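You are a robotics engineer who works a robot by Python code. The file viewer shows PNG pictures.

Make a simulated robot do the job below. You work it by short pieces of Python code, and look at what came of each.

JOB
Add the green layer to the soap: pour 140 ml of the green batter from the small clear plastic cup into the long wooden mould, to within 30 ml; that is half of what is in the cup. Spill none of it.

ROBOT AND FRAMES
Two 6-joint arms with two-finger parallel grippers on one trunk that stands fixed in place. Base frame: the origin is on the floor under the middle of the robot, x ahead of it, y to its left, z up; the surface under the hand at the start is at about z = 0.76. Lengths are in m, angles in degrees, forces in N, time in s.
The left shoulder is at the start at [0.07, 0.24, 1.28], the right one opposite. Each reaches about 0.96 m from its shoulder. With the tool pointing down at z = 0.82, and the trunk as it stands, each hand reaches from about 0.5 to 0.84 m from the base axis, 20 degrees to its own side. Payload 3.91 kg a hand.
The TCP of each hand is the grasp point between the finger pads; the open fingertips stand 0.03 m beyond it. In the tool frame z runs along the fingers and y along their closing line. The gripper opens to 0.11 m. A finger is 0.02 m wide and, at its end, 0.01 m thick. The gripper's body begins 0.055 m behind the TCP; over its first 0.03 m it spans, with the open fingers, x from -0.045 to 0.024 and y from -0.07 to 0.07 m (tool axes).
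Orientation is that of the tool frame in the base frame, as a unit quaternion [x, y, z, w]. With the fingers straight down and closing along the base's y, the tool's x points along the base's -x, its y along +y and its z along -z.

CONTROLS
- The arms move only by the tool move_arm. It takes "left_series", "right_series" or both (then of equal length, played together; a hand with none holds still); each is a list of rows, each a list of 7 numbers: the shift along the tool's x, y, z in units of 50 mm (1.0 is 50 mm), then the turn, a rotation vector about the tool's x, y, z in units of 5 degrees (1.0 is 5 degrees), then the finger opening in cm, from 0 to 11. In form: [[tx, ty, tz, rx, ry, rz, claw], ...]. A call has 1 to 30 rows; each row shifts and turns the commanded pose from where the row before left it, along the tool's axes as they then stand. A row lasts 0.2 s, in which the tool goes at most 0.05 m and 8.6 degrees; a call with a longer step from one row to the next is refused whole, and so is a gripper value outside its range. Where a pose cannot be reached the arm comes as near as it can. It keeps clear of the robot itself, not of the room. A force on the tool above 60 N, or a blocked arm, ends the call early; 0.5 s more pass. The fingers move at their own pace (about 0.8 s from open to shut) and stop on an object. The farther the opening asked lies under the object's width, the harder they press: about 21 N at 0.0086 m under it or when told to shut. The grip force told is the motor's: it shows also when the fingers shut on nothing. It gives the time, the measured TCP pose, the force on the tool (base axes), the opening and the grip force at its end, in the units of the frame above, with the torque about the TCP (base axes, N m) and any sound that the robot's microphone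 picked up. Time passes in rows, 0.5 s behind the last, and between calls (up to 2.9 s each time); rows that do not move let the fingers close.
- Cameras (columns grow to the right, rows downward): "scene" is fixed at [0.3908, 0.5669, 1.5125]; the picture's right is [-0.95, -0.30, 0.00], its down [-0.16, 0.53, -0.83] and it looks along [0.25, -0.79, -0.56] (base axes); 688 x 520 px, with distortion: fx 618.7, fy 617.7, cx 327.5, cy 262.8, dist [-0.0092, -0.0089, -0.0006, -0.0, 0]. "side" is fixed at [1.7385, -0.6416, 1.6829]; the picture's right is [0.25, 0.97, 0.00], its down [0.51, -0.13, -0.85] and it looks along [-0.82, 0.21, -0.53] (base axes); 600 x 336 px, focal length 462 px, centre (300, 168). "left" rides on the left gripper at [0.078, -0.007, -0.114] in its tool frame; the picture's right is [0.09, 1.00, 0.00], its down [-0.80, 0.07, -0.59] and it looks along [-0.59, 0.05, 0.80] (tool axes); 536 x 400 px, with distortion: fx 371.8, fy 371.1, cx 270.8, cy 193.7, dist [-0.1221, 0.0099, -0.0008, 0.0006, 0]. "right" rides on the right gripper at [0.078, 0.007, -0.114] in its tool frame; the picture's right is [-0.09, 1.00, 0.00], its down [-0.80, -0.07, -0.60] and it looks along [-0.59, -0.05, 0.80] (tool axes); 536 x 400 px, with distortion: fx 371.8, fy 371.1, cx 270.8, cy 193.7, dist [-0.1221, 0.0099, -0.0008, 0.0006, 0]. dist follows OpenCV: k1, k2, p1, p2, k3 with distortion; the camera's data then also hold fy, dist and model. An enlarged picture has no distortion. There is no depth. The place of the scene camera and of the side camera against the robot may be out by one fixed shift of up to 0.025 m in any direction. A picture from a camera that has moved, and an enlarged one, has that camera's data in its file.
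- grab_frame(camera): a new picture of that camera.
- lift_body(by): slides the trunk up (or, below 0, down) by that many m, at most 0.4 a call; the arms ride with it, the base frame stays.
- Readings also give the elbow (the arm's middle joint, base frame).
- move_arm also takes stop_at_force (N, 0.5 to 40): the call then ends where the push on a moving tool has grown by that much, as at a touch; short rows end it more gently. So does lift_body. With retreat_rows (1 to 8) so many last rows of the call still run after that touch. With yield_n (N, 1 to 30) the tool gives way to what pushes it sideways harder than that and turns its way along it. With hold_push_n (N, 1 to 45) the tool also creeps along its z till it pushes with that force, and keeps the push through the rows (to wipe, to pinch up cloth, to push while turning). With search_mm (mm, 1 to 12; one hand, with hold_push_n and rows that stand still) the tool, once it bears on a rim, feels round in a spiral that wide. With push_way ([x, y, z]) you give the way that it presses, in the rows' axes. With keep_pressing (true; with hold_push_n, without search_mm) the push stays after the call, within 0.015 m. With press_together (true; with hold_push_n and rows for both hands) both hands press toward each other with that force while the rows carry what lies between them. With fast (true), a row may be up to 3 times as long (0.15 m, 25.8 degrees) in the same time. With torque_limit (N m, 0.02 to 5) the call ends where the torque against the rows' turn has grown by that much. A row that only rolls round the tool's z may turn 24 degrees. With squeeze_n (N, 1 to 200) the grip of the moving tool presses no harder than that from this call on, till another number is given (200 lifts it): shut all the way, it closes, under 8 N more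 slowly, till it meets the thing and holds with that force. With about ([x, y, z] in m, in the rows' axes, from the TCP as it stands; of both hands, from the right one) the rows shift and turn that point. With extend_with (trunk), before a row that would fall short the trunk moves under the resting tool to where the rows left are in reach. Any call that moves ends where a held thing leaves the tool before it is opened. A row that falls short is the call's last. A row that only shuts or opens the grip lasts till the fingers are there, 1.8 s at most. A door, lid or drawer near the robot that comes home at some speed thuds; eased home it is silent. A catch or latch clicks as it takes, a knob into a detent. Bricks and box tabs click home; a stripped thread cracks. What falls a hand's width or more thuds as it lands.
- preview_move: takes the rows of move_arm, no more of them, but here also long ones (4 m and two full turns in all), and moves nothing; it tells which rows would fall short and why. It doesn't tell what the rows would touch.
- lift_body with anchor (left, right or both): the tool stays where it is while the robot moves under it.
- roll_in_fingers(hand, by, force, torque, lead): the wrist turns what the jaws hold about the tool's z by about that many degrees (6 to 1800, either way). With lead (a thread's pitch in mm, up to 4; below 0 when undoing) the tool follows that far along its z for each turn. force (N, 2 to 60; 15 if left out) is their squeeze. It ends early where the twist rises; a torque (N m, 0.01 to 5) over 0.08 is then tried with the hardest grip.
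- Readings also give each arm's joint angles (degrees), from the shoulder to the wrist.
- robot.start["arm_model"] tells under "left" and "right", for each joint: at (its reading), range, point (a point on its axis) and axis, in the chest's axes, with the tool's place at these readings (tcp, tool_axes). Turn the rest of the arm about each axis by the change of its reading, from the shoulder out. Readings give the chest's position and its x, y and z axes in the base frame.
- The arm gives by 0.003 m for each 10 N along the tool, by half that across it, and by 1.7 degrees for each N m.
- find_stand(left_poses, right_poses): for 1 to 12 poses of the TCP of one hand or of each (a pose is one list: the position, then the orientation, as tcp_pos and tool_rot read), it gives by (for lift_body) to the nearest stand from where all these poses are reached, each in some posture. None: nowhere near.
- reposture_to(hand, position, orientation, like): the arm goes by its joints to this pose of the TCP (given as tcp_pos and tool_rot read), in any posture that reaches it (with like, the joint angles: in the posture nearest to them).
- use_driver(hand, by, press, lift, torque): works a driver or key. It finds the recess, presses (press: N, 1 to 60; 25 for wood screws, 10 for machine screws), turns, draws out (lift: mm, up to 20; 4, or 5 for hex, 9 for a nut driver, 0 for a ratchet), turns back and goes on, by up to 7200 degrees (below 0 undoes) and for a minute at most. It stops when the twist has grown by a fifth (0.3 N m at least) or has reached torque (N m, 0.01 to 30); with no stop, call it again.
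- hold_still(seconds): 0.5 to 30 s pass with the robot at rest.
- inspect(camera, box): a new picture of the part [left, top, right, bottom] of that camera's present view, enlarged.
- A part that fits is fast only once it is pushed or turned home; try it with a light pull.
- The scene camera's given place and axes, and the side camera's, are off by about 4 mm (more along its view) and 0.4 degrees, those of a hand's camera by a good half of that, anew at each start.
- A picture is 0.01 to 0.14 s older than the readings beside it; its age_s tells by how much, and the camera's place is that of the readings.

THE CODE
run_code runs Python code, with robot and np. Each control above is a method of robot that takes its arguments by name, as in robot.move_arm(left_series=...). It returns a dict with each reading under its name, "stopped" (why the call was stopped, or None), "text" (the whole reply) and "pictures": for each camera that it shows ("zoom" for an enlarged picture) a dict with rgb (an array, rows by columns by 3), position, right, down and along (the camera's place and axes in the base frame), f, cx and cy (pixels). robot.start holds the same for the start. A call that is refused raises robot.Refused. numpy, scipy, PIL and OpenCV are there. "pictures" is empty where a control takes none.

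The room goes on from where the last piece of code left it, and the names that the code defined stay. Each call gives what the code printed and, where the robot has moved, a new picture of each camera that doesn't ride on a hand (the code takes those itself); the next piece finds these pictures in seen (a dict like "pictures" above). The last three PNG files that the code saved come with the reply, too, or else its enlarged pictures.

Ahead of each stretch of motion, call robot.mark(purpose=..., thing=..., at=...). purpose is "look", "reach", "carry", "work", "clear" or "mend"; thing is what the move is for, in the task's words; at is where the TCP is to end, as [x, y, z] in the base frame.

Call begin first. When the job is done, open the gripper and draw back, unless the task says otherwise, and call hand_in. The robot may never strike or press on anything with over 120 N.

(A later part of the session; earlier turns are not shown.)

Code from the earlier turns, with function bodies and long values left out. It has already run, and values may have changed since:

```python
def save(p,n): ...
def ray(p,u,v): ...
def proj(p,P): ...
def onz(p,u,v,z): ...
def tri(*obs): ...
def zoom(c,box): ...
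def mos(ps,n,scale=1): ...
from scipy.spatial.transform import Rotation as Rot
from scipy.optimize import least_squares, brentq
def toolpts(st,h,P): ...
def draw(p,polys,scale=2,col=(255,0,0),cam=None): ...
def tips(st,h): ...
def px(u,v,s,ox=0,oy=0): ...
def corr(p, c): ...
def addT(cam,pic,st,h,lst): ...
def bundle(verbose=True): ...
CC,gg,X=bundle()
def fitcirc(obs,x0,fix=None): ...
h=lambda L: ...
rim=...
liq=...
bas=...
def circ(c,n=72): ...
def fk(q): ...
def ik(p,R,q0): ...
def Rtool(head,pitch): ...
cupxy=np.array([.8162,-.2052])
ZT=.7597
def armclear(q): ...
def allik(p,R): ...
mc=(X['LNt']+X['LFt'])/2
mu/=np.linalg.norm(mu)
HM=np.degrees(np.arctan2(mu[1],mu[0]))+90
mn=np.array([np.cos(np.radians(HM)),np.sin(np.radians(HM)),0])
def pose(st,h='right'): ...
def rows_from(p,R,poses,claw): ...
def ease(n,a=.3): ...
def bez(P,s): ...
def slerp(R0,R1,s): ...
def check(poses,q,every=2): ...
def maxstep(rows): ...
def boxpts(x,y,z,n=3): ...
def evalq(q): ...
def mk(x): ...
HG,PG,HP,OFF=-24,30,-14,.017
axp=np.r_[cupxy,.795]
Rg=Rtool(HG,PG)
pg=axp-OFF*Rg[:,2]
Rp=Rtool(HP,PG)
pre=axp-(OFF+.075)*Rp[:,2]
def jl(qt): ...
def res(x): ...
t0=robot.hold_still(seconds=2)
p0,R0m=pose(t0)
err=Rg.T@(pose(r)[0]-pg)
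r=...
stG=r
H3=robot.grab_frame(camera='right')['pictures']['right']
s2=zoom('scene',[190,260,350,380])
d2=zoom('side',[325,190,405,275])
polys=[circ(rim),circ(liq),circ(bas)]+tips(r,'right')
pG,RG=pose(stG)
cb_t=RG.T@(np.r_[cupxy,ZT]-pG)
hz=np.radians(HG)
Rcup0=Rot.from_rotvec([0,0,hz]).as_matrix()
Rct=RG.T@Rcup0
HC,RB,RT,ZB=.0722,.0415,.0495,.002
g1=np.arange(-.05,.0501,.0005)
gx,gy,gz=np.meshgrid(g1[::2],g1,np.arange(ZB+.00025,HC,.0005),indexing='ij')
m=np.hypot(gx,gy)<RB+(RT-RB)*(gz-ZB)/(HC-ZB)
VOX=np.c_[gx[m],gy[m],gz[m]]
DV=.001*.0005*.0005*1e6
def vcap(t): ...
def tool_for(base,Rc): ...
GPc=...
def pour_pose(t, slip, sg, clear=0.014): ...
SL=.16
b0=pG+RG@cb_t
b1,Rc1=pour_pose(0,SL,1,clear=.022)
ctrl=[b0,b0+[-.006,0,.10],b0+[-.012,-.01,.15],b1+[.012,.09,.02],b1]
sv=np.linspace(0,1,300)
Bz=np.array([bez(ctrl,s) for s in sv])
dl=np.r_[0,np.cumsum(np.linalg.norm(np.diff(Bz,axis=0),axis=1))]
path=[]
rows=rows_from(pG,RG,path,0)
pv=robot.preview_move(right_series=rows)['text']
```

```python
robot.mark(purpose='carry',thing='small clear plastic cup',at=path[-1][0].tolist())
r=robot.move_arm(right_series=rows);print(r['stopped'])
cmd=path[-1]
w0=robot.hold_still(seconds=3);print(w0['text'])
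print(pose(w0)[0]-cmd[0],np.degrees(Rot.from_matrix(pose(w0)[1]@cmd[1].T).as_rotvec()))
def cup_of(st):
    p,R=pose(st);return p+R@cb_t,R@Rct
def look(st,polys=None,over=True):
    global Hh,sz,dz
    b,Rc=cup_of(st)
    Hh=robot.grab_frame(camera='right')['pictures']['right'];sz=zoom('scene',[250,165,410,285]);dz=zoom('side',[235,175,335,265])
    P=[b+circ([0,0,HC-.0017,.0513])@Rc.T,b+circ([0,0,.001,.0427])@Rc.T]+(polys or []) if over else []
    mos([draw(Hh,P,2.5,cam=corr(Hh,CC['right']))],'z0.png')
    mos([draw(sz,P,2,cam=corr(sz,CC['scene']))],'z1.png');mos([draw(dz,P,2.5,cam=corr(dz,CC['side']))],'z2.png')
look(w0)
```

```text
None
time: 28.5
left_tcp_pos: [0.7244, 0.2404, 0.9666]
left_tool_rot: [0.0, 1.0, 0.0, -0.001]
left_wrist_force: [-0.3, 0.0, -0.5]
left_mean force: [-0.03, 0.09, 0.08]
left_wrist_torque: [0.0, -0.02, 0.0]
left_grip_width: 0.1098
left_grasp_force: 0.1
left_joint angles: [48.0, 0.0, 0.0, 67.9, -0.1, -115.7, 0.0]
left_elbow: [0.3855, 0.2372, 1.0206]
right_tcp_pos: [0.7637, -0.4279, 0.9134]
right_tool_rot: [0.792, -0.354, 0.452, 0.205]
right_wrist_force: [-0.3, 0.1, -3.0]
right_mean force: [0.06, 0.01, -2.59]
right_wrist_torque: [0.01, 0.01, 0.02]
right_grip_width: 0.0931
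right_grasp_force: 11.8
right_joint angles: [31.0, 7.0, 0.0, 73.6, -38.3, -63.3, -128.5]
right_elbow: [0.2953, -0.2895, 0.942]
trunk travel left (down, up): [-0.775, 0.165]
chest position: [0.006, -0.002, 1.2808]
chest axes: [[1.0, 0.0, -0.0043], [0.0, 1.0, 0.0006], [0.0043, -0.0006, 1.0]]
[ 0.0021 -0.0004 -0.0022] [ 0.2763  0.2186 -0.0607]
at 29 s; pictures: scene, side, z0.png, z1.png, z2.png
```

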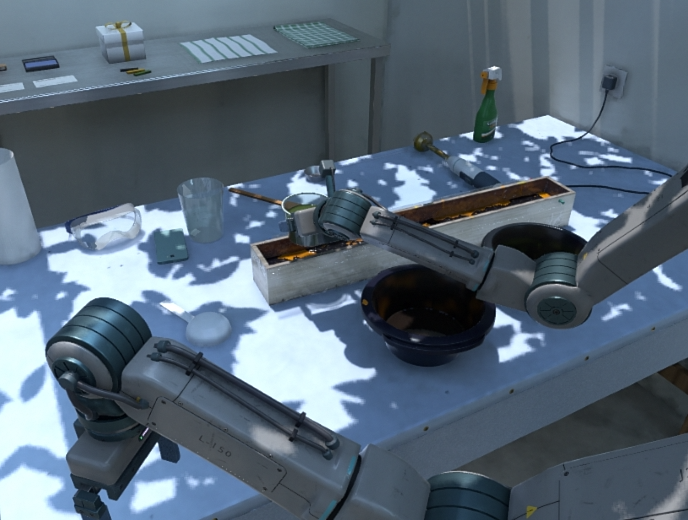

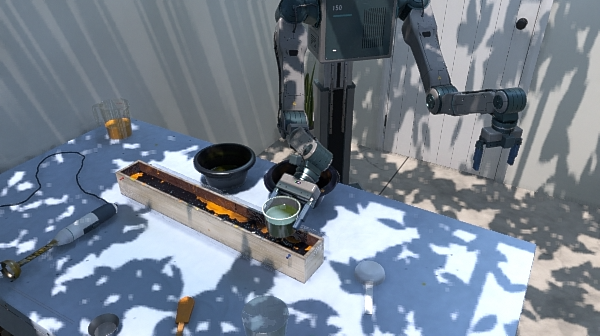

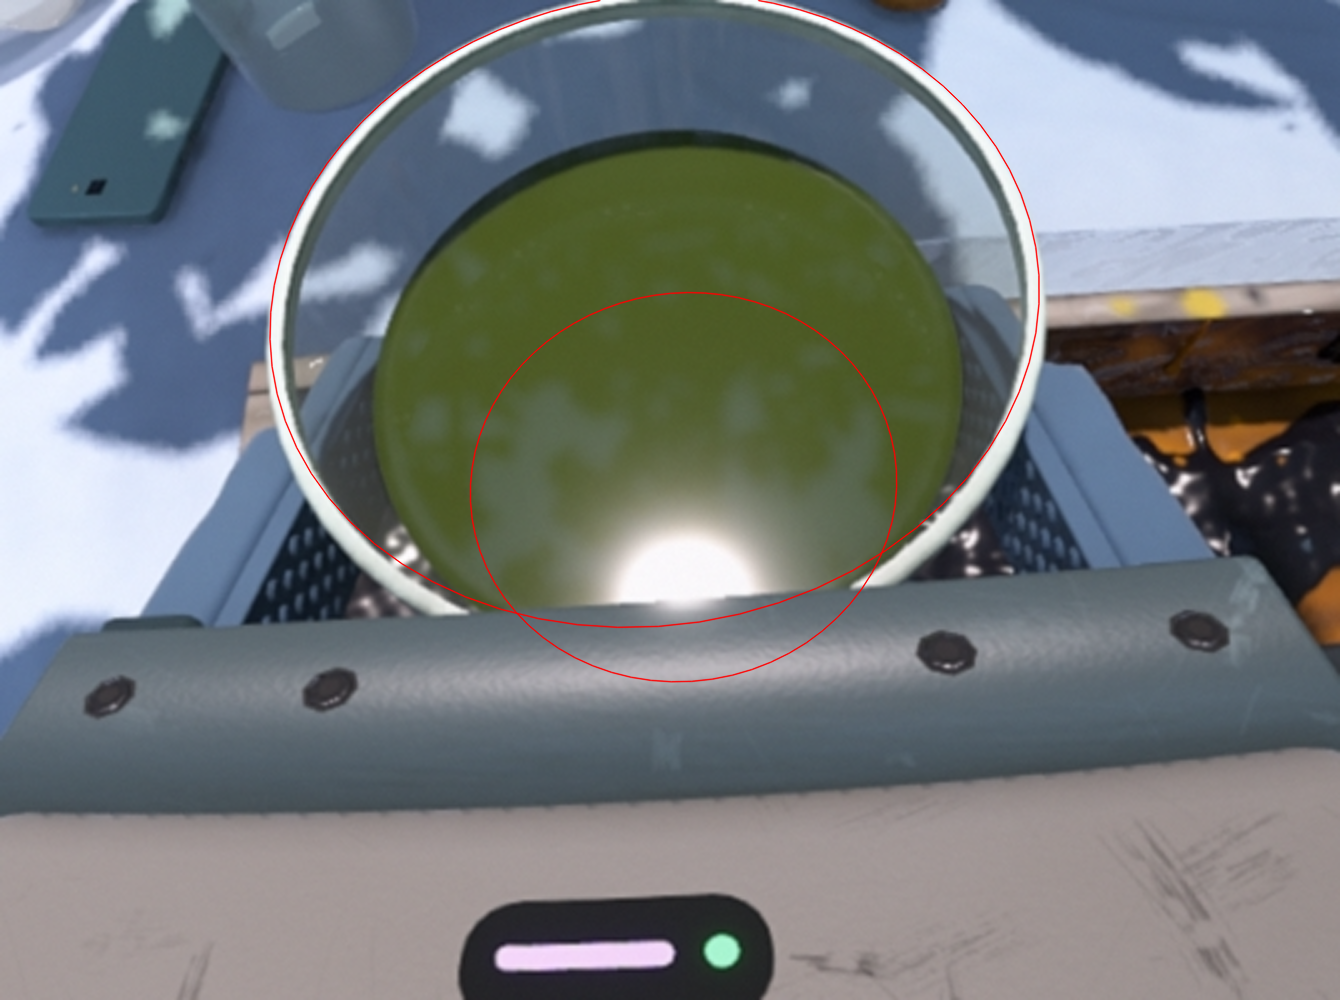

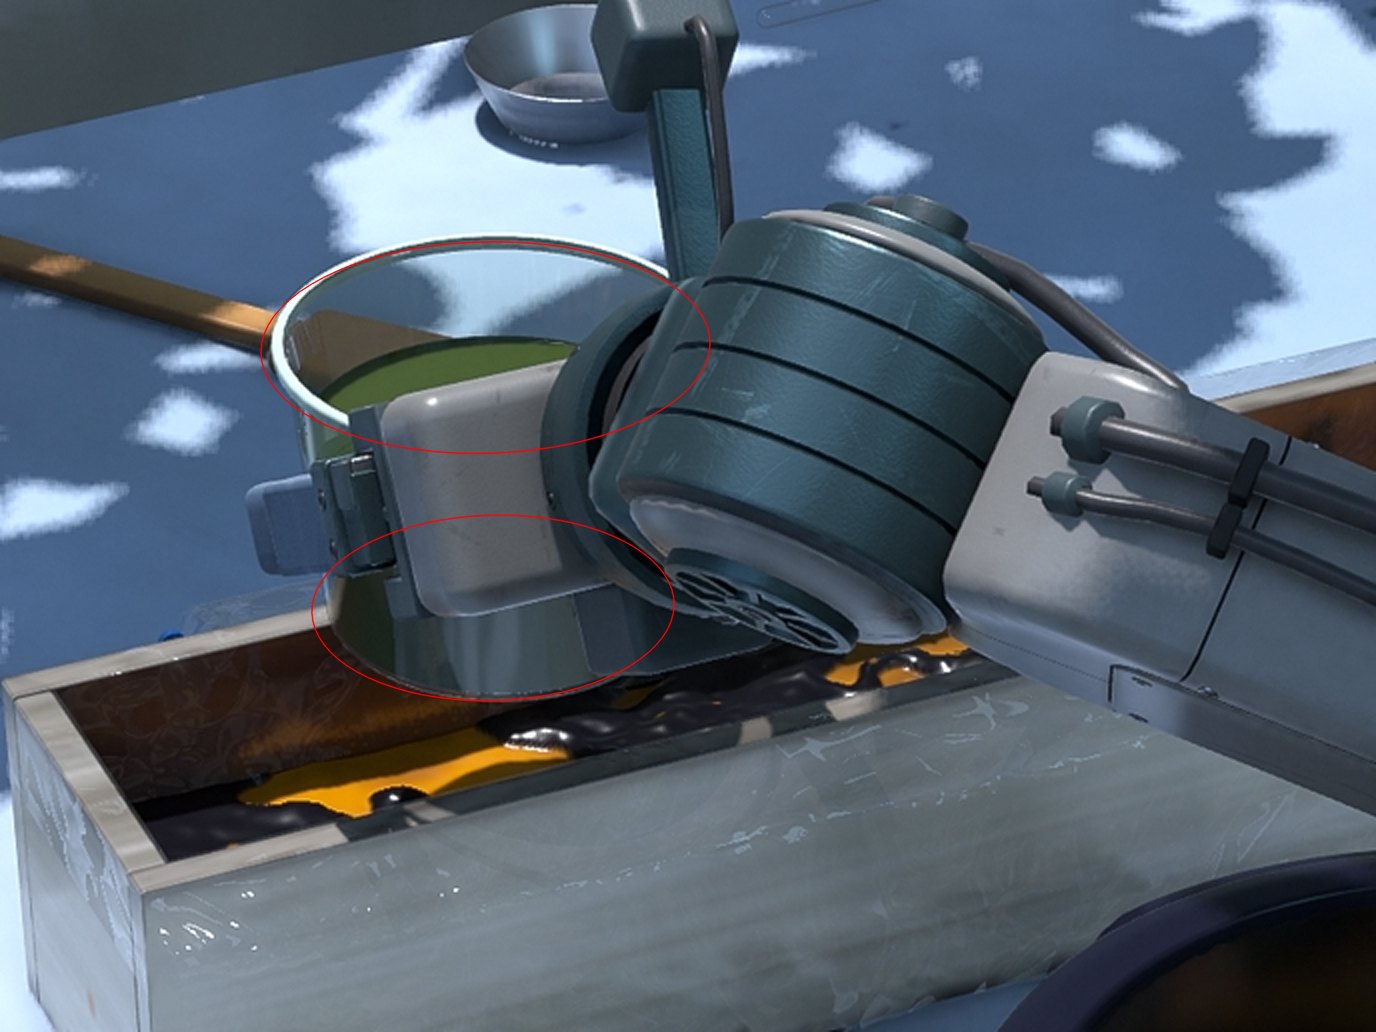

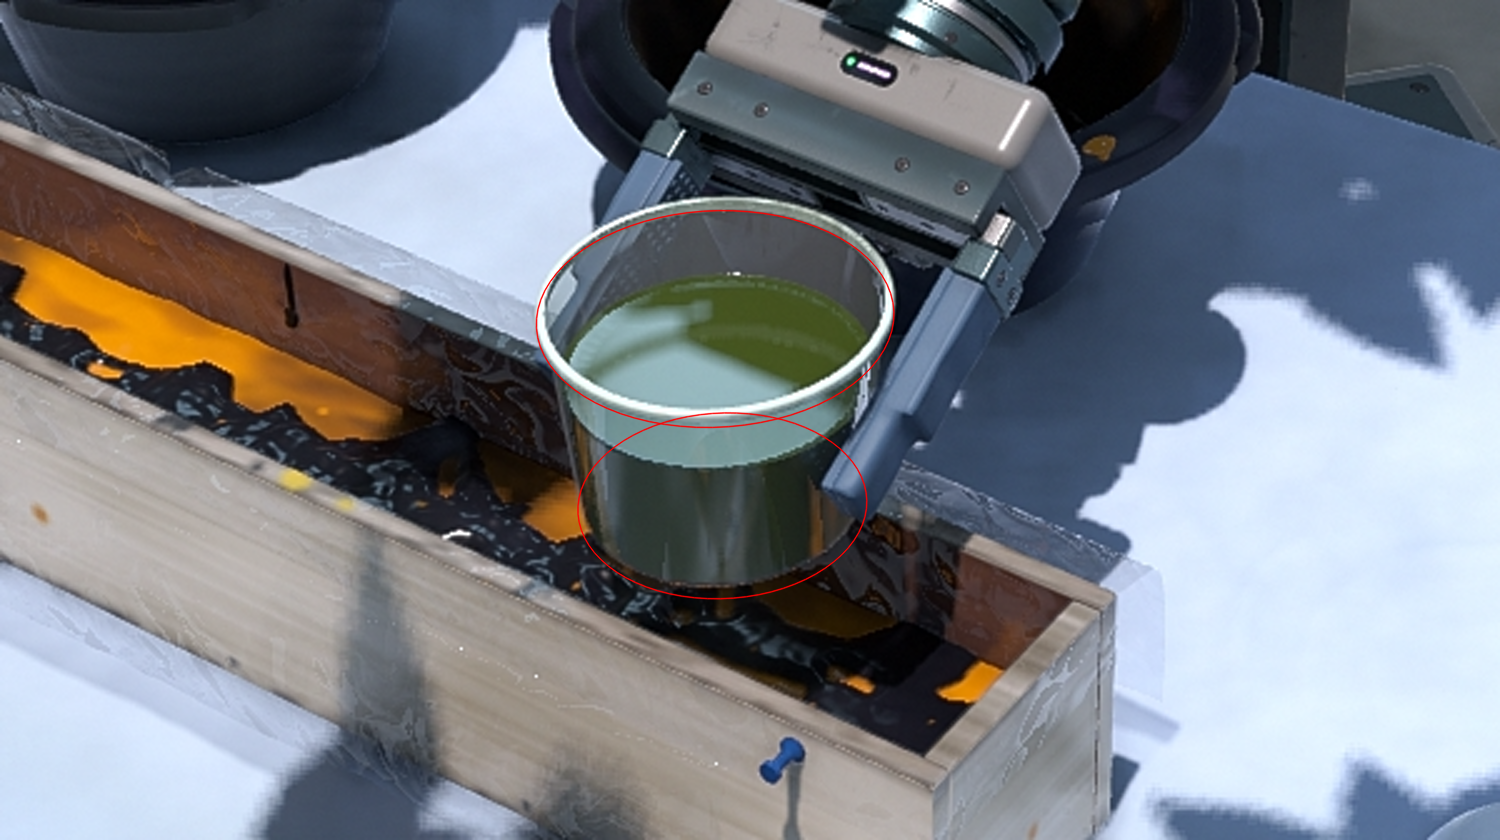

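```python
def fitrim(st,obs,oval=True):
    b,Rc=cup_of(st);c0=b+Rc@[0,0,HC-.0017]
    def res(x):
        R=Rc@Rot.from_rotvec([x[3],x[4],0]).as_matrix();c=c0+Rc@x[:3];r=[]
        for p,uvs in obs:
            for uv in uvs:
                o,d=ray(p,*uv);P=R.T@(o+d*((c-o)@R[:,2])/(d@R[:,2])-c)
                r.append((np.hypot(P[0]/x[5],P[1]/x[6])-1)*.0513*abs(d@R[:,2])**.5)
        k=.01 if oval else 100
        return np.r_[r,k*(x[5:]-.0513)]
    o=least_squares(res,[0,0,0,0,0,.0513,.0513]);print(o.x[:3],np.degrees(o.x[3:5]),o.x[5:],np.std(o.fun));return o.x
obs=[(corr(Hh,CC['right']),[px(u,v,2.5) for u,v in [(281,340),(305,232),(354,149),(453,62),(561,21),(799,20),(897,70),(981,163),(1033,290),(1025,400),(980,490),(900,565),(293,440),(350,540),(430,605)]]),
(corr(dz,CC['side']),[px(u,v,2.5) for u,v in [(545,322),(720,203),(891,300),(700,415),(600,388),(830,382),(600,243),(840,232)]]),
(corr(sz,CC['scene']),[px(u,v,2) for u,v in [(277,350),(495,242),(320,285),(640,268),(320,412)]])]
x1=fitrim(w0,obs);x2=fitrim(w0,obs,False)
Hfull=Hh;dfull=dz
cz=zoom('side',[258,190,308,245]);mos([cz],'z0.png',2.5)
hz1=zoom('right',[70,0,460,290]);mos([hz1],'z1.png',2.5)
```

```text
[-0.0037 -0.0005  0.0008] [ 0.3277 -0.7243] [0.0511 0.0491] 0.0005460424908002564
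[-0.0035 -0.0012  0.    ] [ 1.6234 -0.8094] [0.0513 0.0513] 0.0009210961348327265
at 29 s; pictures: z0.png, z1.png
```

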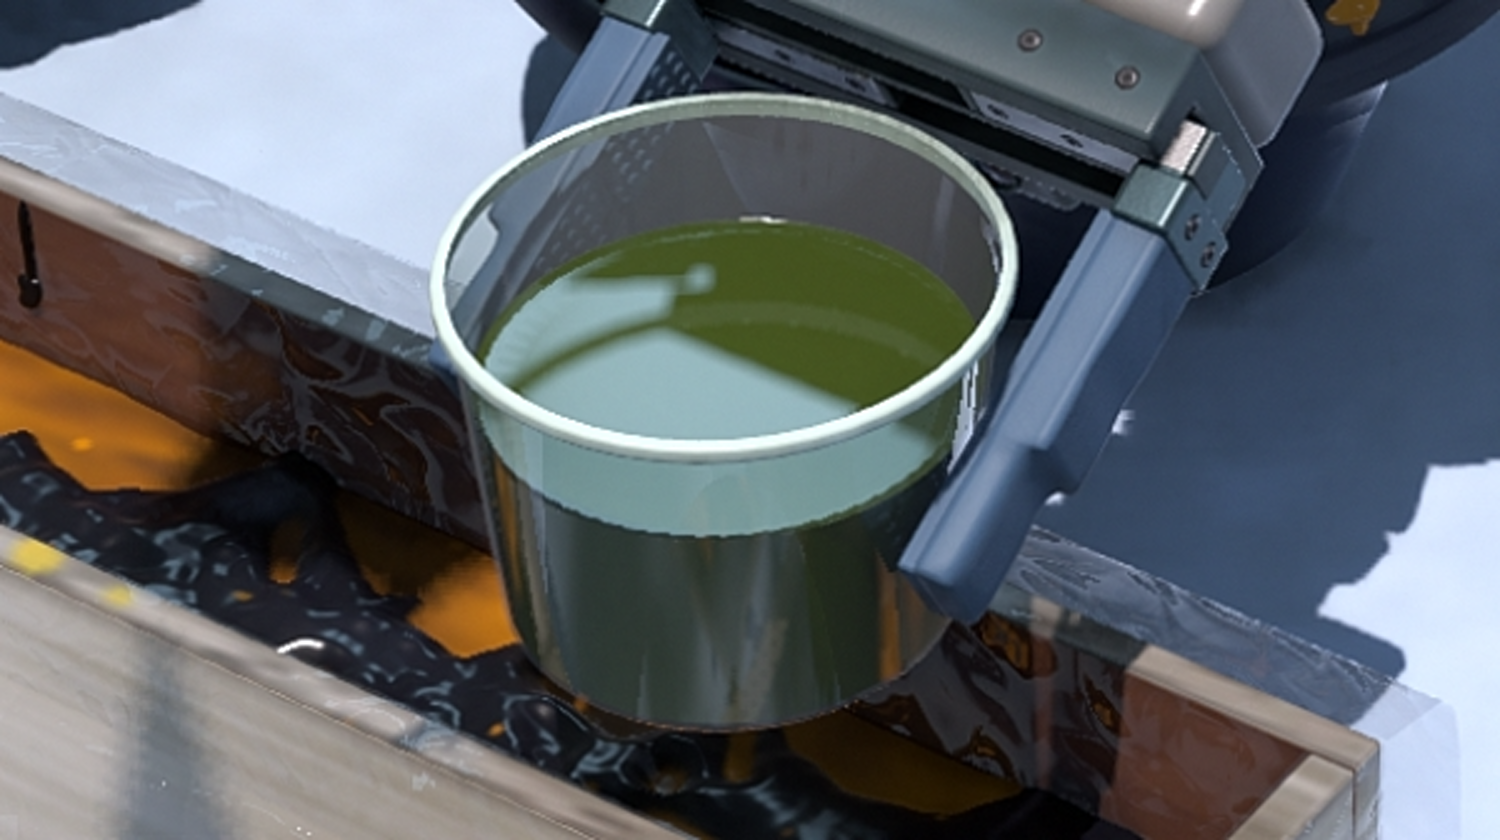

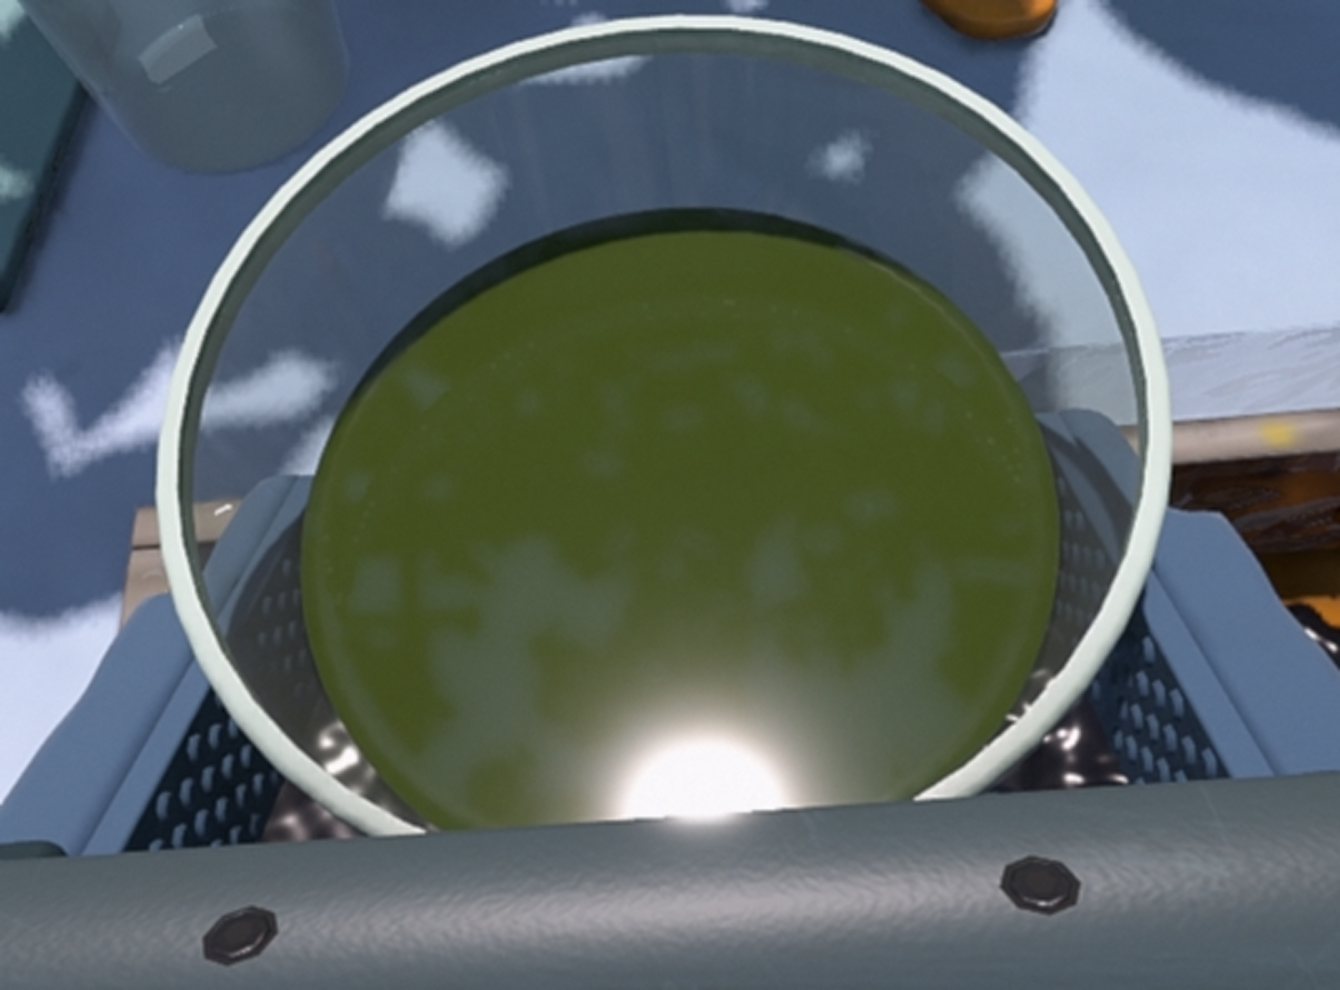

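```python
cb_t0=cb_t.copy();cb_t=cb_t0+Rct@np.array([-.003,-.0005,.0005])
p0,R0m=pose(w0);b_now,Rc_now=cup_of(w0)
sp=np.r_[.5,1.5,2.5,3,3,3,3,2.6,2.2,1.8,1.5,1.2,np.full(16,.93),.7,.45,.2];ts=np.cumsum(sp)*42/sp.sum()
bn,Rn=pour_pose(0,SL,1,clear=.014);db=b_now-bn;dr=Rot.from_matrix(Rc_now@Rn.T).as_rotvec();print(db)
path=[]
for t in ts:
    b,Rc=pour_pose(t,SL,1,clear=.014);f=max(0,1-t/24)
    path.append(tool_for(b+db*f,Rot.from_rotvec(dr*f).as_matrix()@Rc))
rows=rows_from(p0,R0m,path[1:],0);print(len(rows),maxstep(rows))
robot.mark(purpose='work',thing='green batter into the long wooden mould',at=path[-1][0].tolist())
r=robot.move_arm(right_series=rows);print(r['stopped'],r['time'],r['right_wrist_force'])
def tilt(st):
    b,Rc=cup_of(st);lip=b+Rc@[0,-.05,HC]-mc
    return 'tilt %.1f side %.1f lip s %.3f n %.3f h %.3f'%(np.degrees(np.arctan2(Rc[:,2]@mu,Rc[2,2])),np.degrees(np.arcsin(Rc[:,2]@mn)),lip@mu,lip@mn,lip[2])
print(tilt(r));look(r,over=False)
w1=robot.hold_still(seconds=2);print(w1['time'],w1['right_mean force'],tilt(w1))
```

```text
[-0.0004  0.0017  0.0062]
30 (np.float64(0.0016585505487870756), np.float64(2.995585231377509))
None 34.8 [1.1, -0.6, -2.6]
tilt 42.1 side -0.1 lip s 0.158 n -0.001 h 0.064
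38.9 [-0.11, 0.15, -2.13] tilt 42.2 side -0.2 lip s 0.158 n -0.001 h 0.064
at 39 s; pictures: scene, side, z0.png, z1.png, z2.png
```

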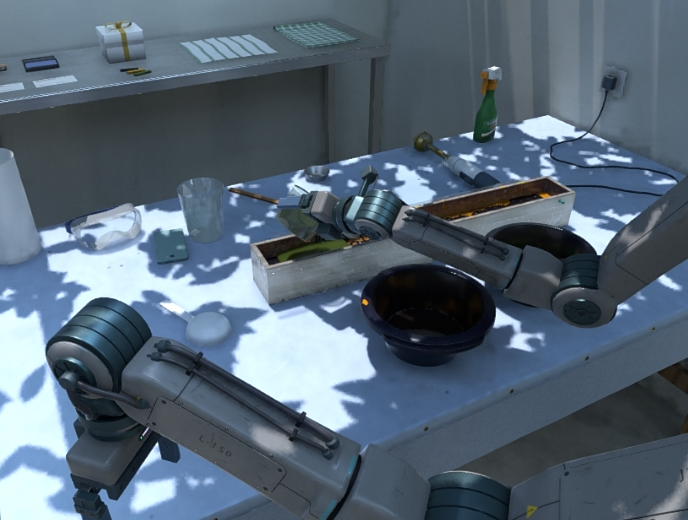

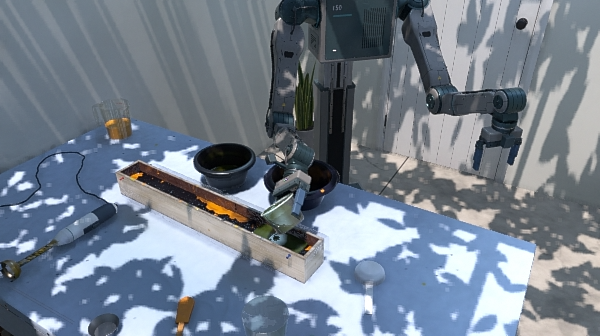

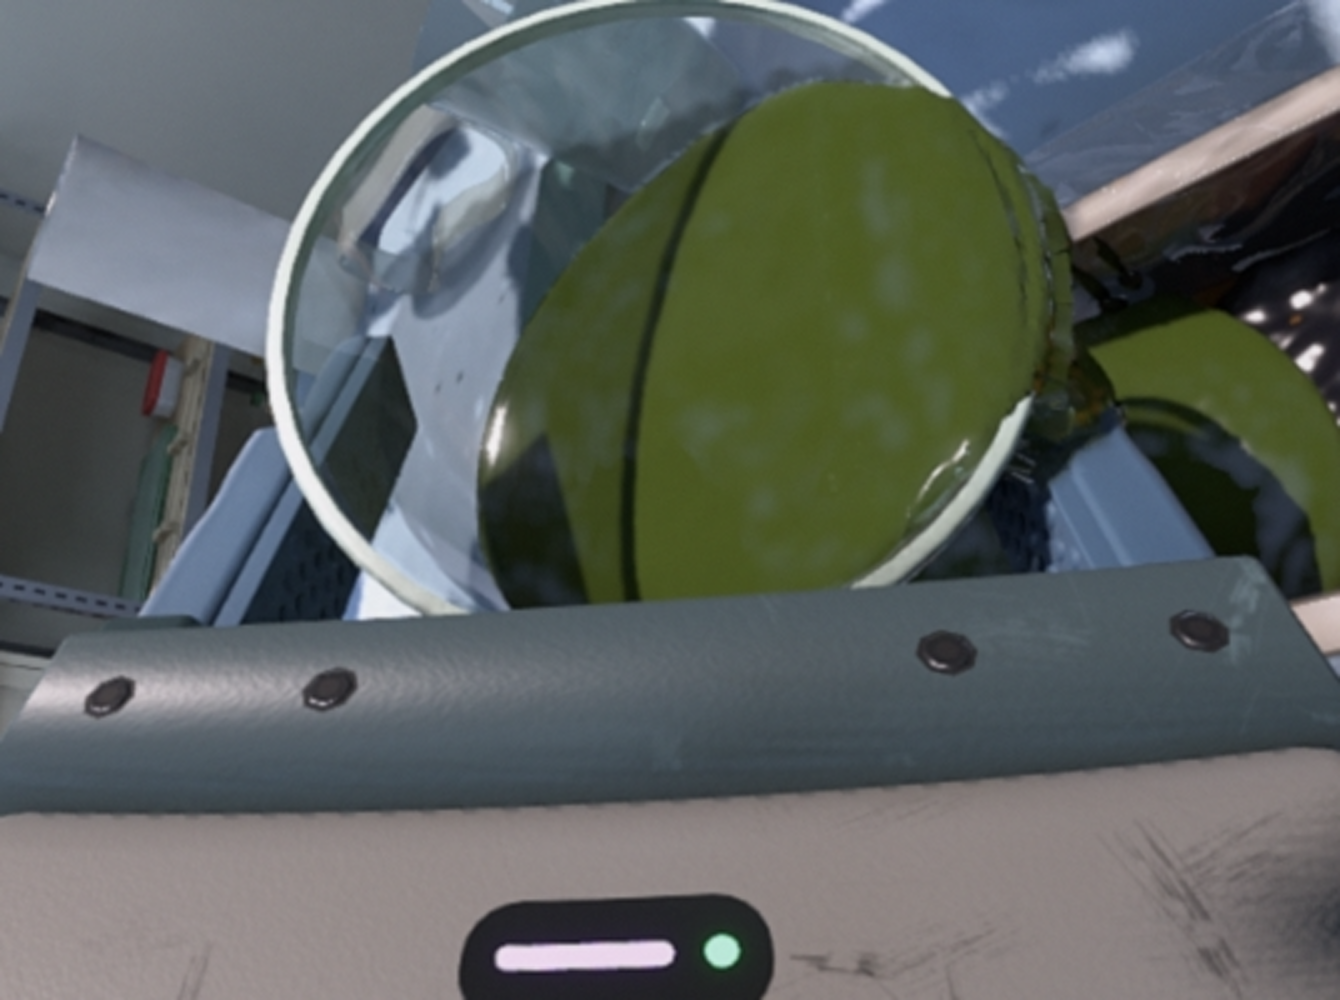

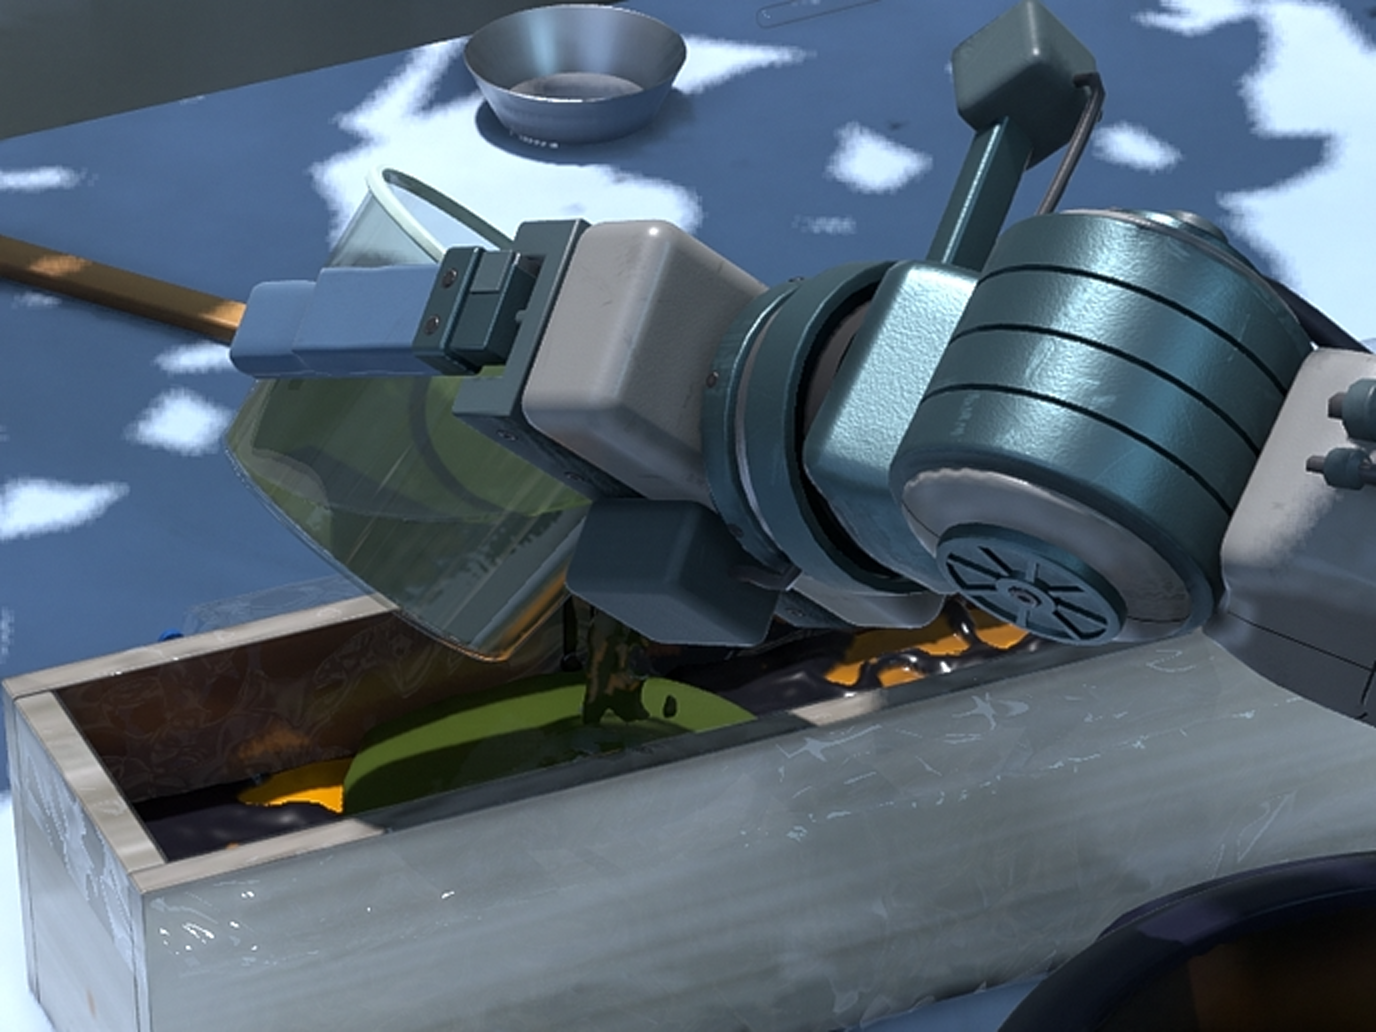

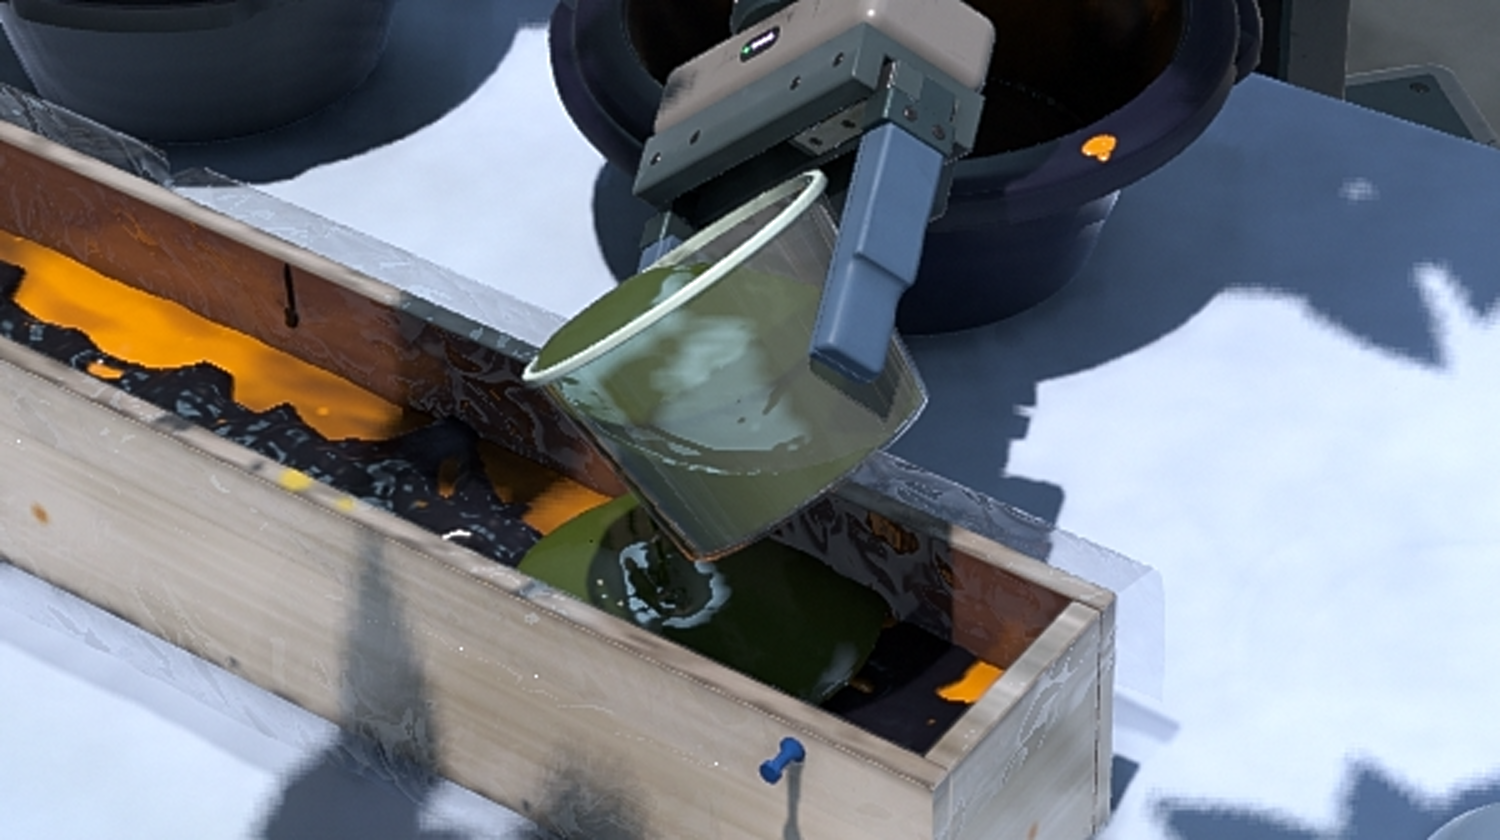

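```python
w2=robot.hold_still(seconds=4);print(w2['time'],w2['right_mean force'],tilt(w2))
look(w2,over=False)
hz2=zoom('right',[70,0,460,290])
SY=.957
def surf(st,V,sy=SY):
    b,Rc=cup_of(st);up=Rc[2]*[1,sy,1];hh=np.sort(VOX@up)[int(V/DV)]
    P=[]
    for a in np.linspace(0,2*np.pi,120,endpoint=False):
        e=np.array([np.cos(a),np.sin(a),0]);A=e*RB+[0,0,ZB];B=e*RT+[0,0,HC];f=(hh-A@up)/((B-A)@up)
        if 0<=f<=1: P.append(b+Rc@((A+f*(B-A))*[1,sy,1]))
    return np.array(P)
mos([draw(hz2,[surf(w2,V) for V in(160,190,220)],2.5,cam=corr(hz2,CC['right']))],'z0.png')
mos([draw(hz1,[surf(w0,V) for V in(280,)],2.5,cam=corr(hz1,CC['right']))],'z1.png')
cz2=zoom('side',[258,188,312,252]);mos([draw(cz2,[surf(w2,V) for V in(160,190,220)],2.5,cam=corr(cz2,CC['side']))],'z2.png')
```

```text
46.1 [0.02, -0.03, -1.85] tilt 42.2 side -0.2 lip s 0.159 n -0.001 h 0.064
at 50 s; pictures: scene, side, z0.png, z1.png, z2.png
```

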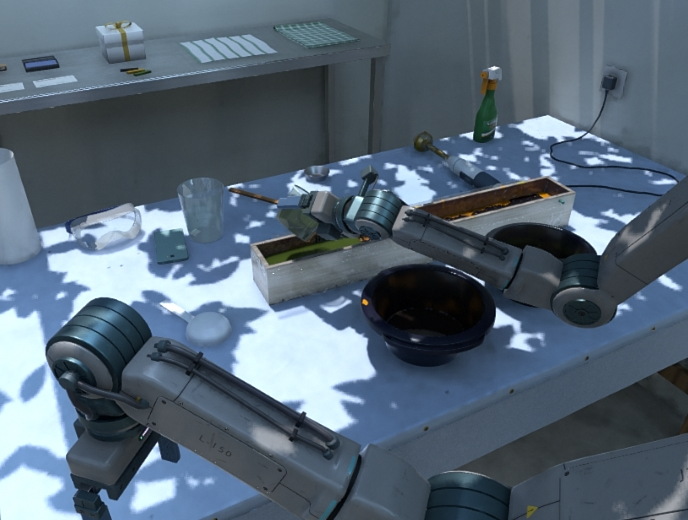

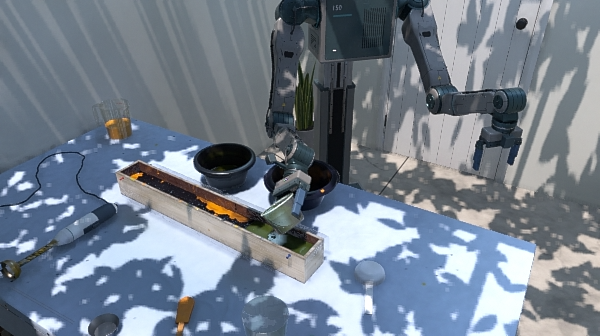

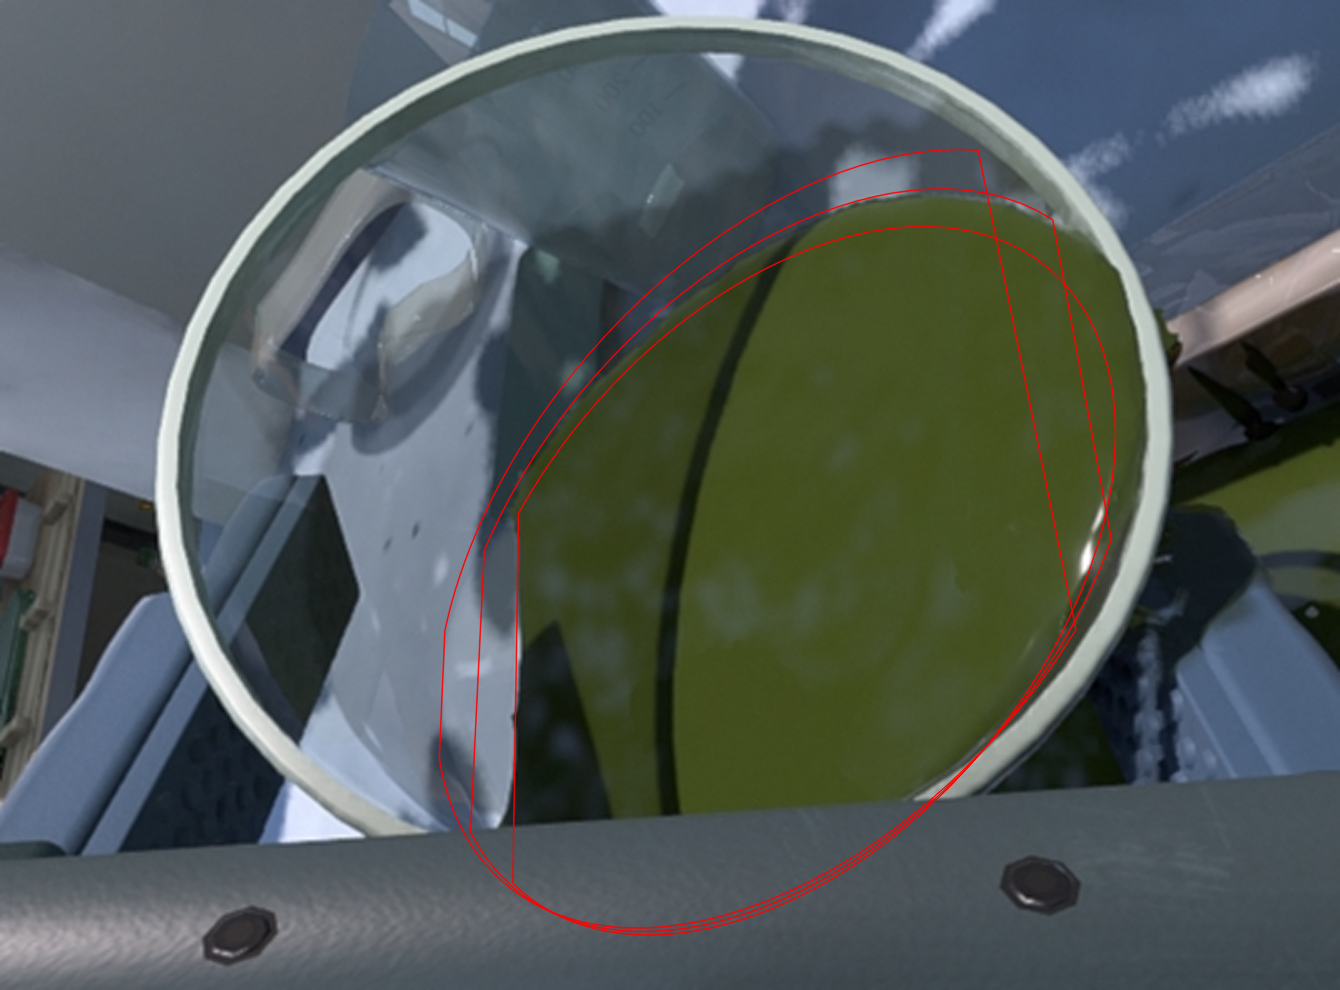

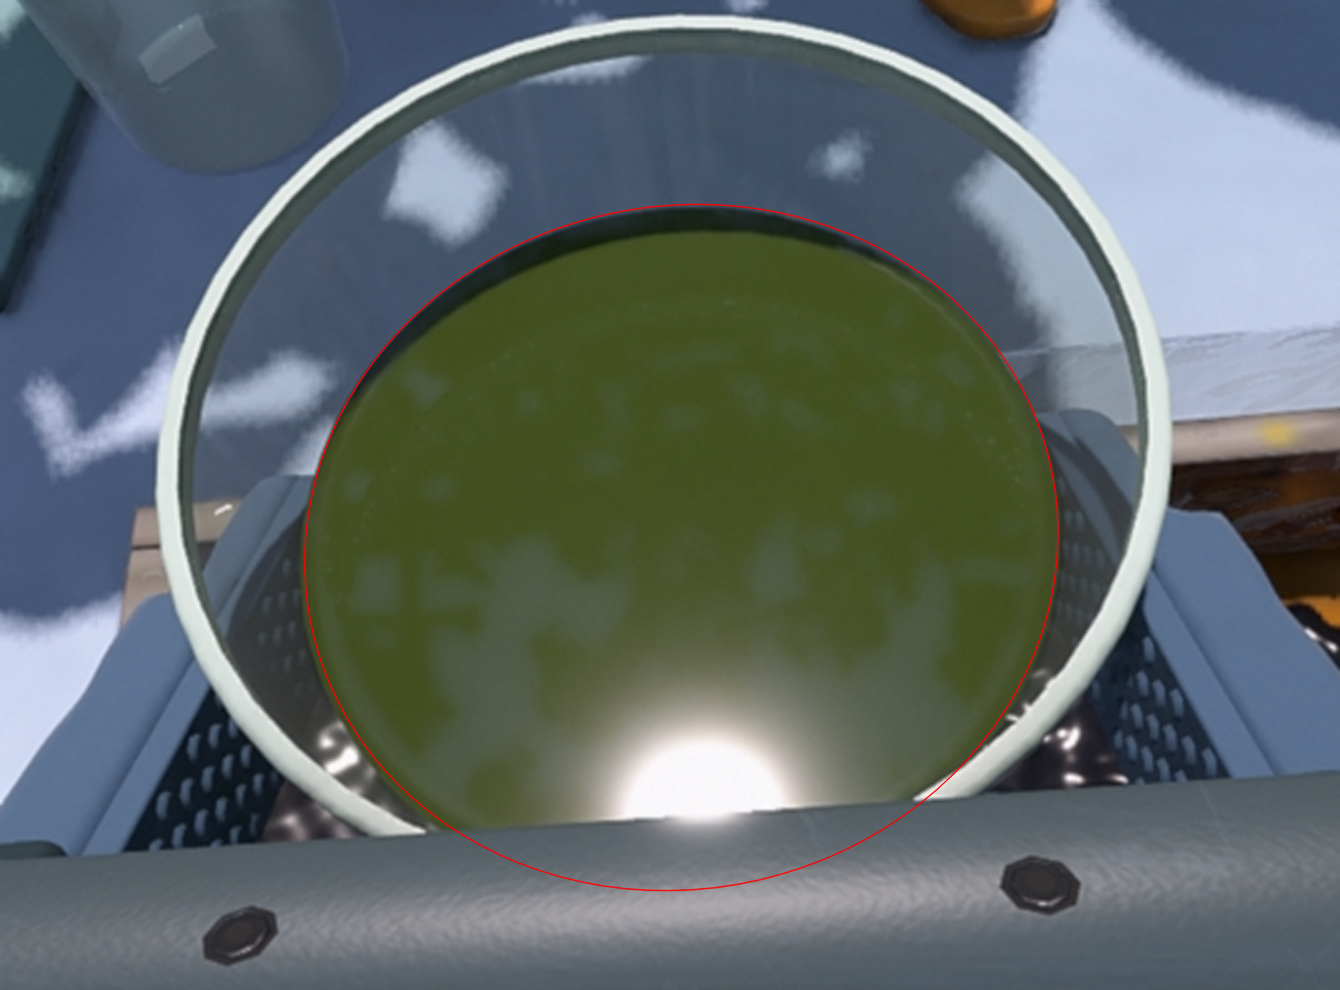

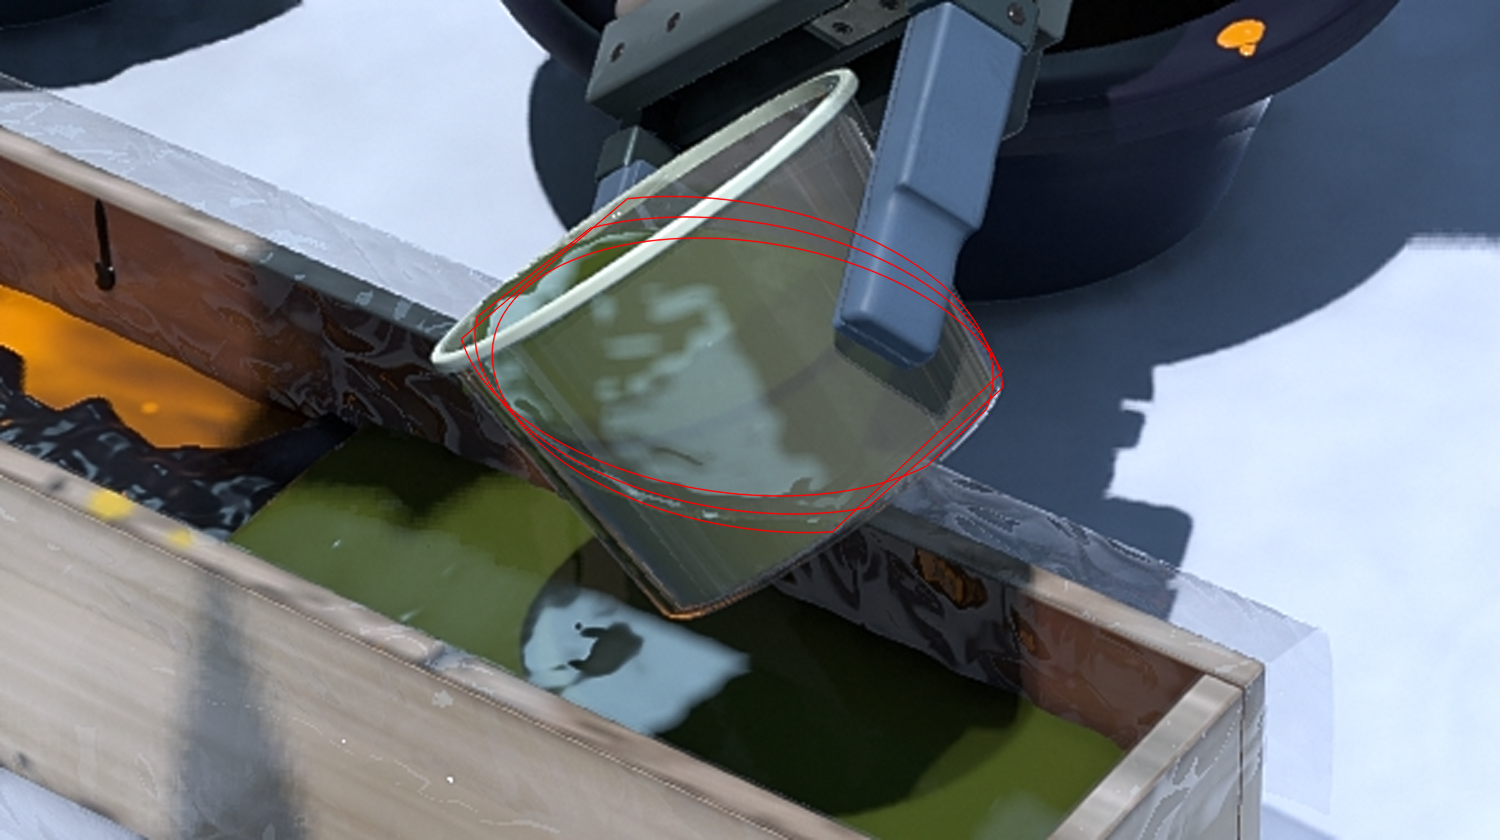

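```python
def tilt_rows(ta,ts):
    pa,Ra=tool_for(*pour_pose(ta,SL,1));P=[tool_for(*pour_pose(t,SL,1)) for t in ts];return rows_from(pa,Ra,P,0),P
rows,P=tilt_rows(42,42+5.7*ease(7,.3))
robot.mark(purpose='work',thing='green batter into the long wooden mould',at=P[-1][0].tolist())
r=robot.move_arm(right_series=rows);print(r['stopped'],r['time'],tilt(r))
w3=robot.hold_still(seconds=3);print(w3['time'],w3['right_mean force'],tilt(w3))
w3=robot.hold_still(seconds=3);print(w3['time'],w3['right_mean force'],tilt(w3))
hz3=zoom('right',[70,0,460,290]);cz3=zoom('side',[258,188,312,252])
mos([draw(hz3,[surf(w3,V) for V in(110,140,170)],2.5,cam=corr(hz3,CC['right']))],'z0.png')
mos([draw(cz3,[surf(w3,V) for V in(110,140,170)],2.5,cam=corr(cz3,CC['side']))],'z2.png')
```

```text
None 52.0 tilt 47.9 side -0.2 lip s 0.159 n -0.000 h 0.057
55.1 [0.07, 0.01, -1.72] tilt 47.9 side -0.2 lip s 0.159 n -0.000 h 0.057
58.2 [-0.27, 0.03, -1.56] tilt 47.9 side -0.2 lip s 0.159 n -0.000 h 0.057
at 59 s; pictures: scene, side, z0.png, z2.png
```

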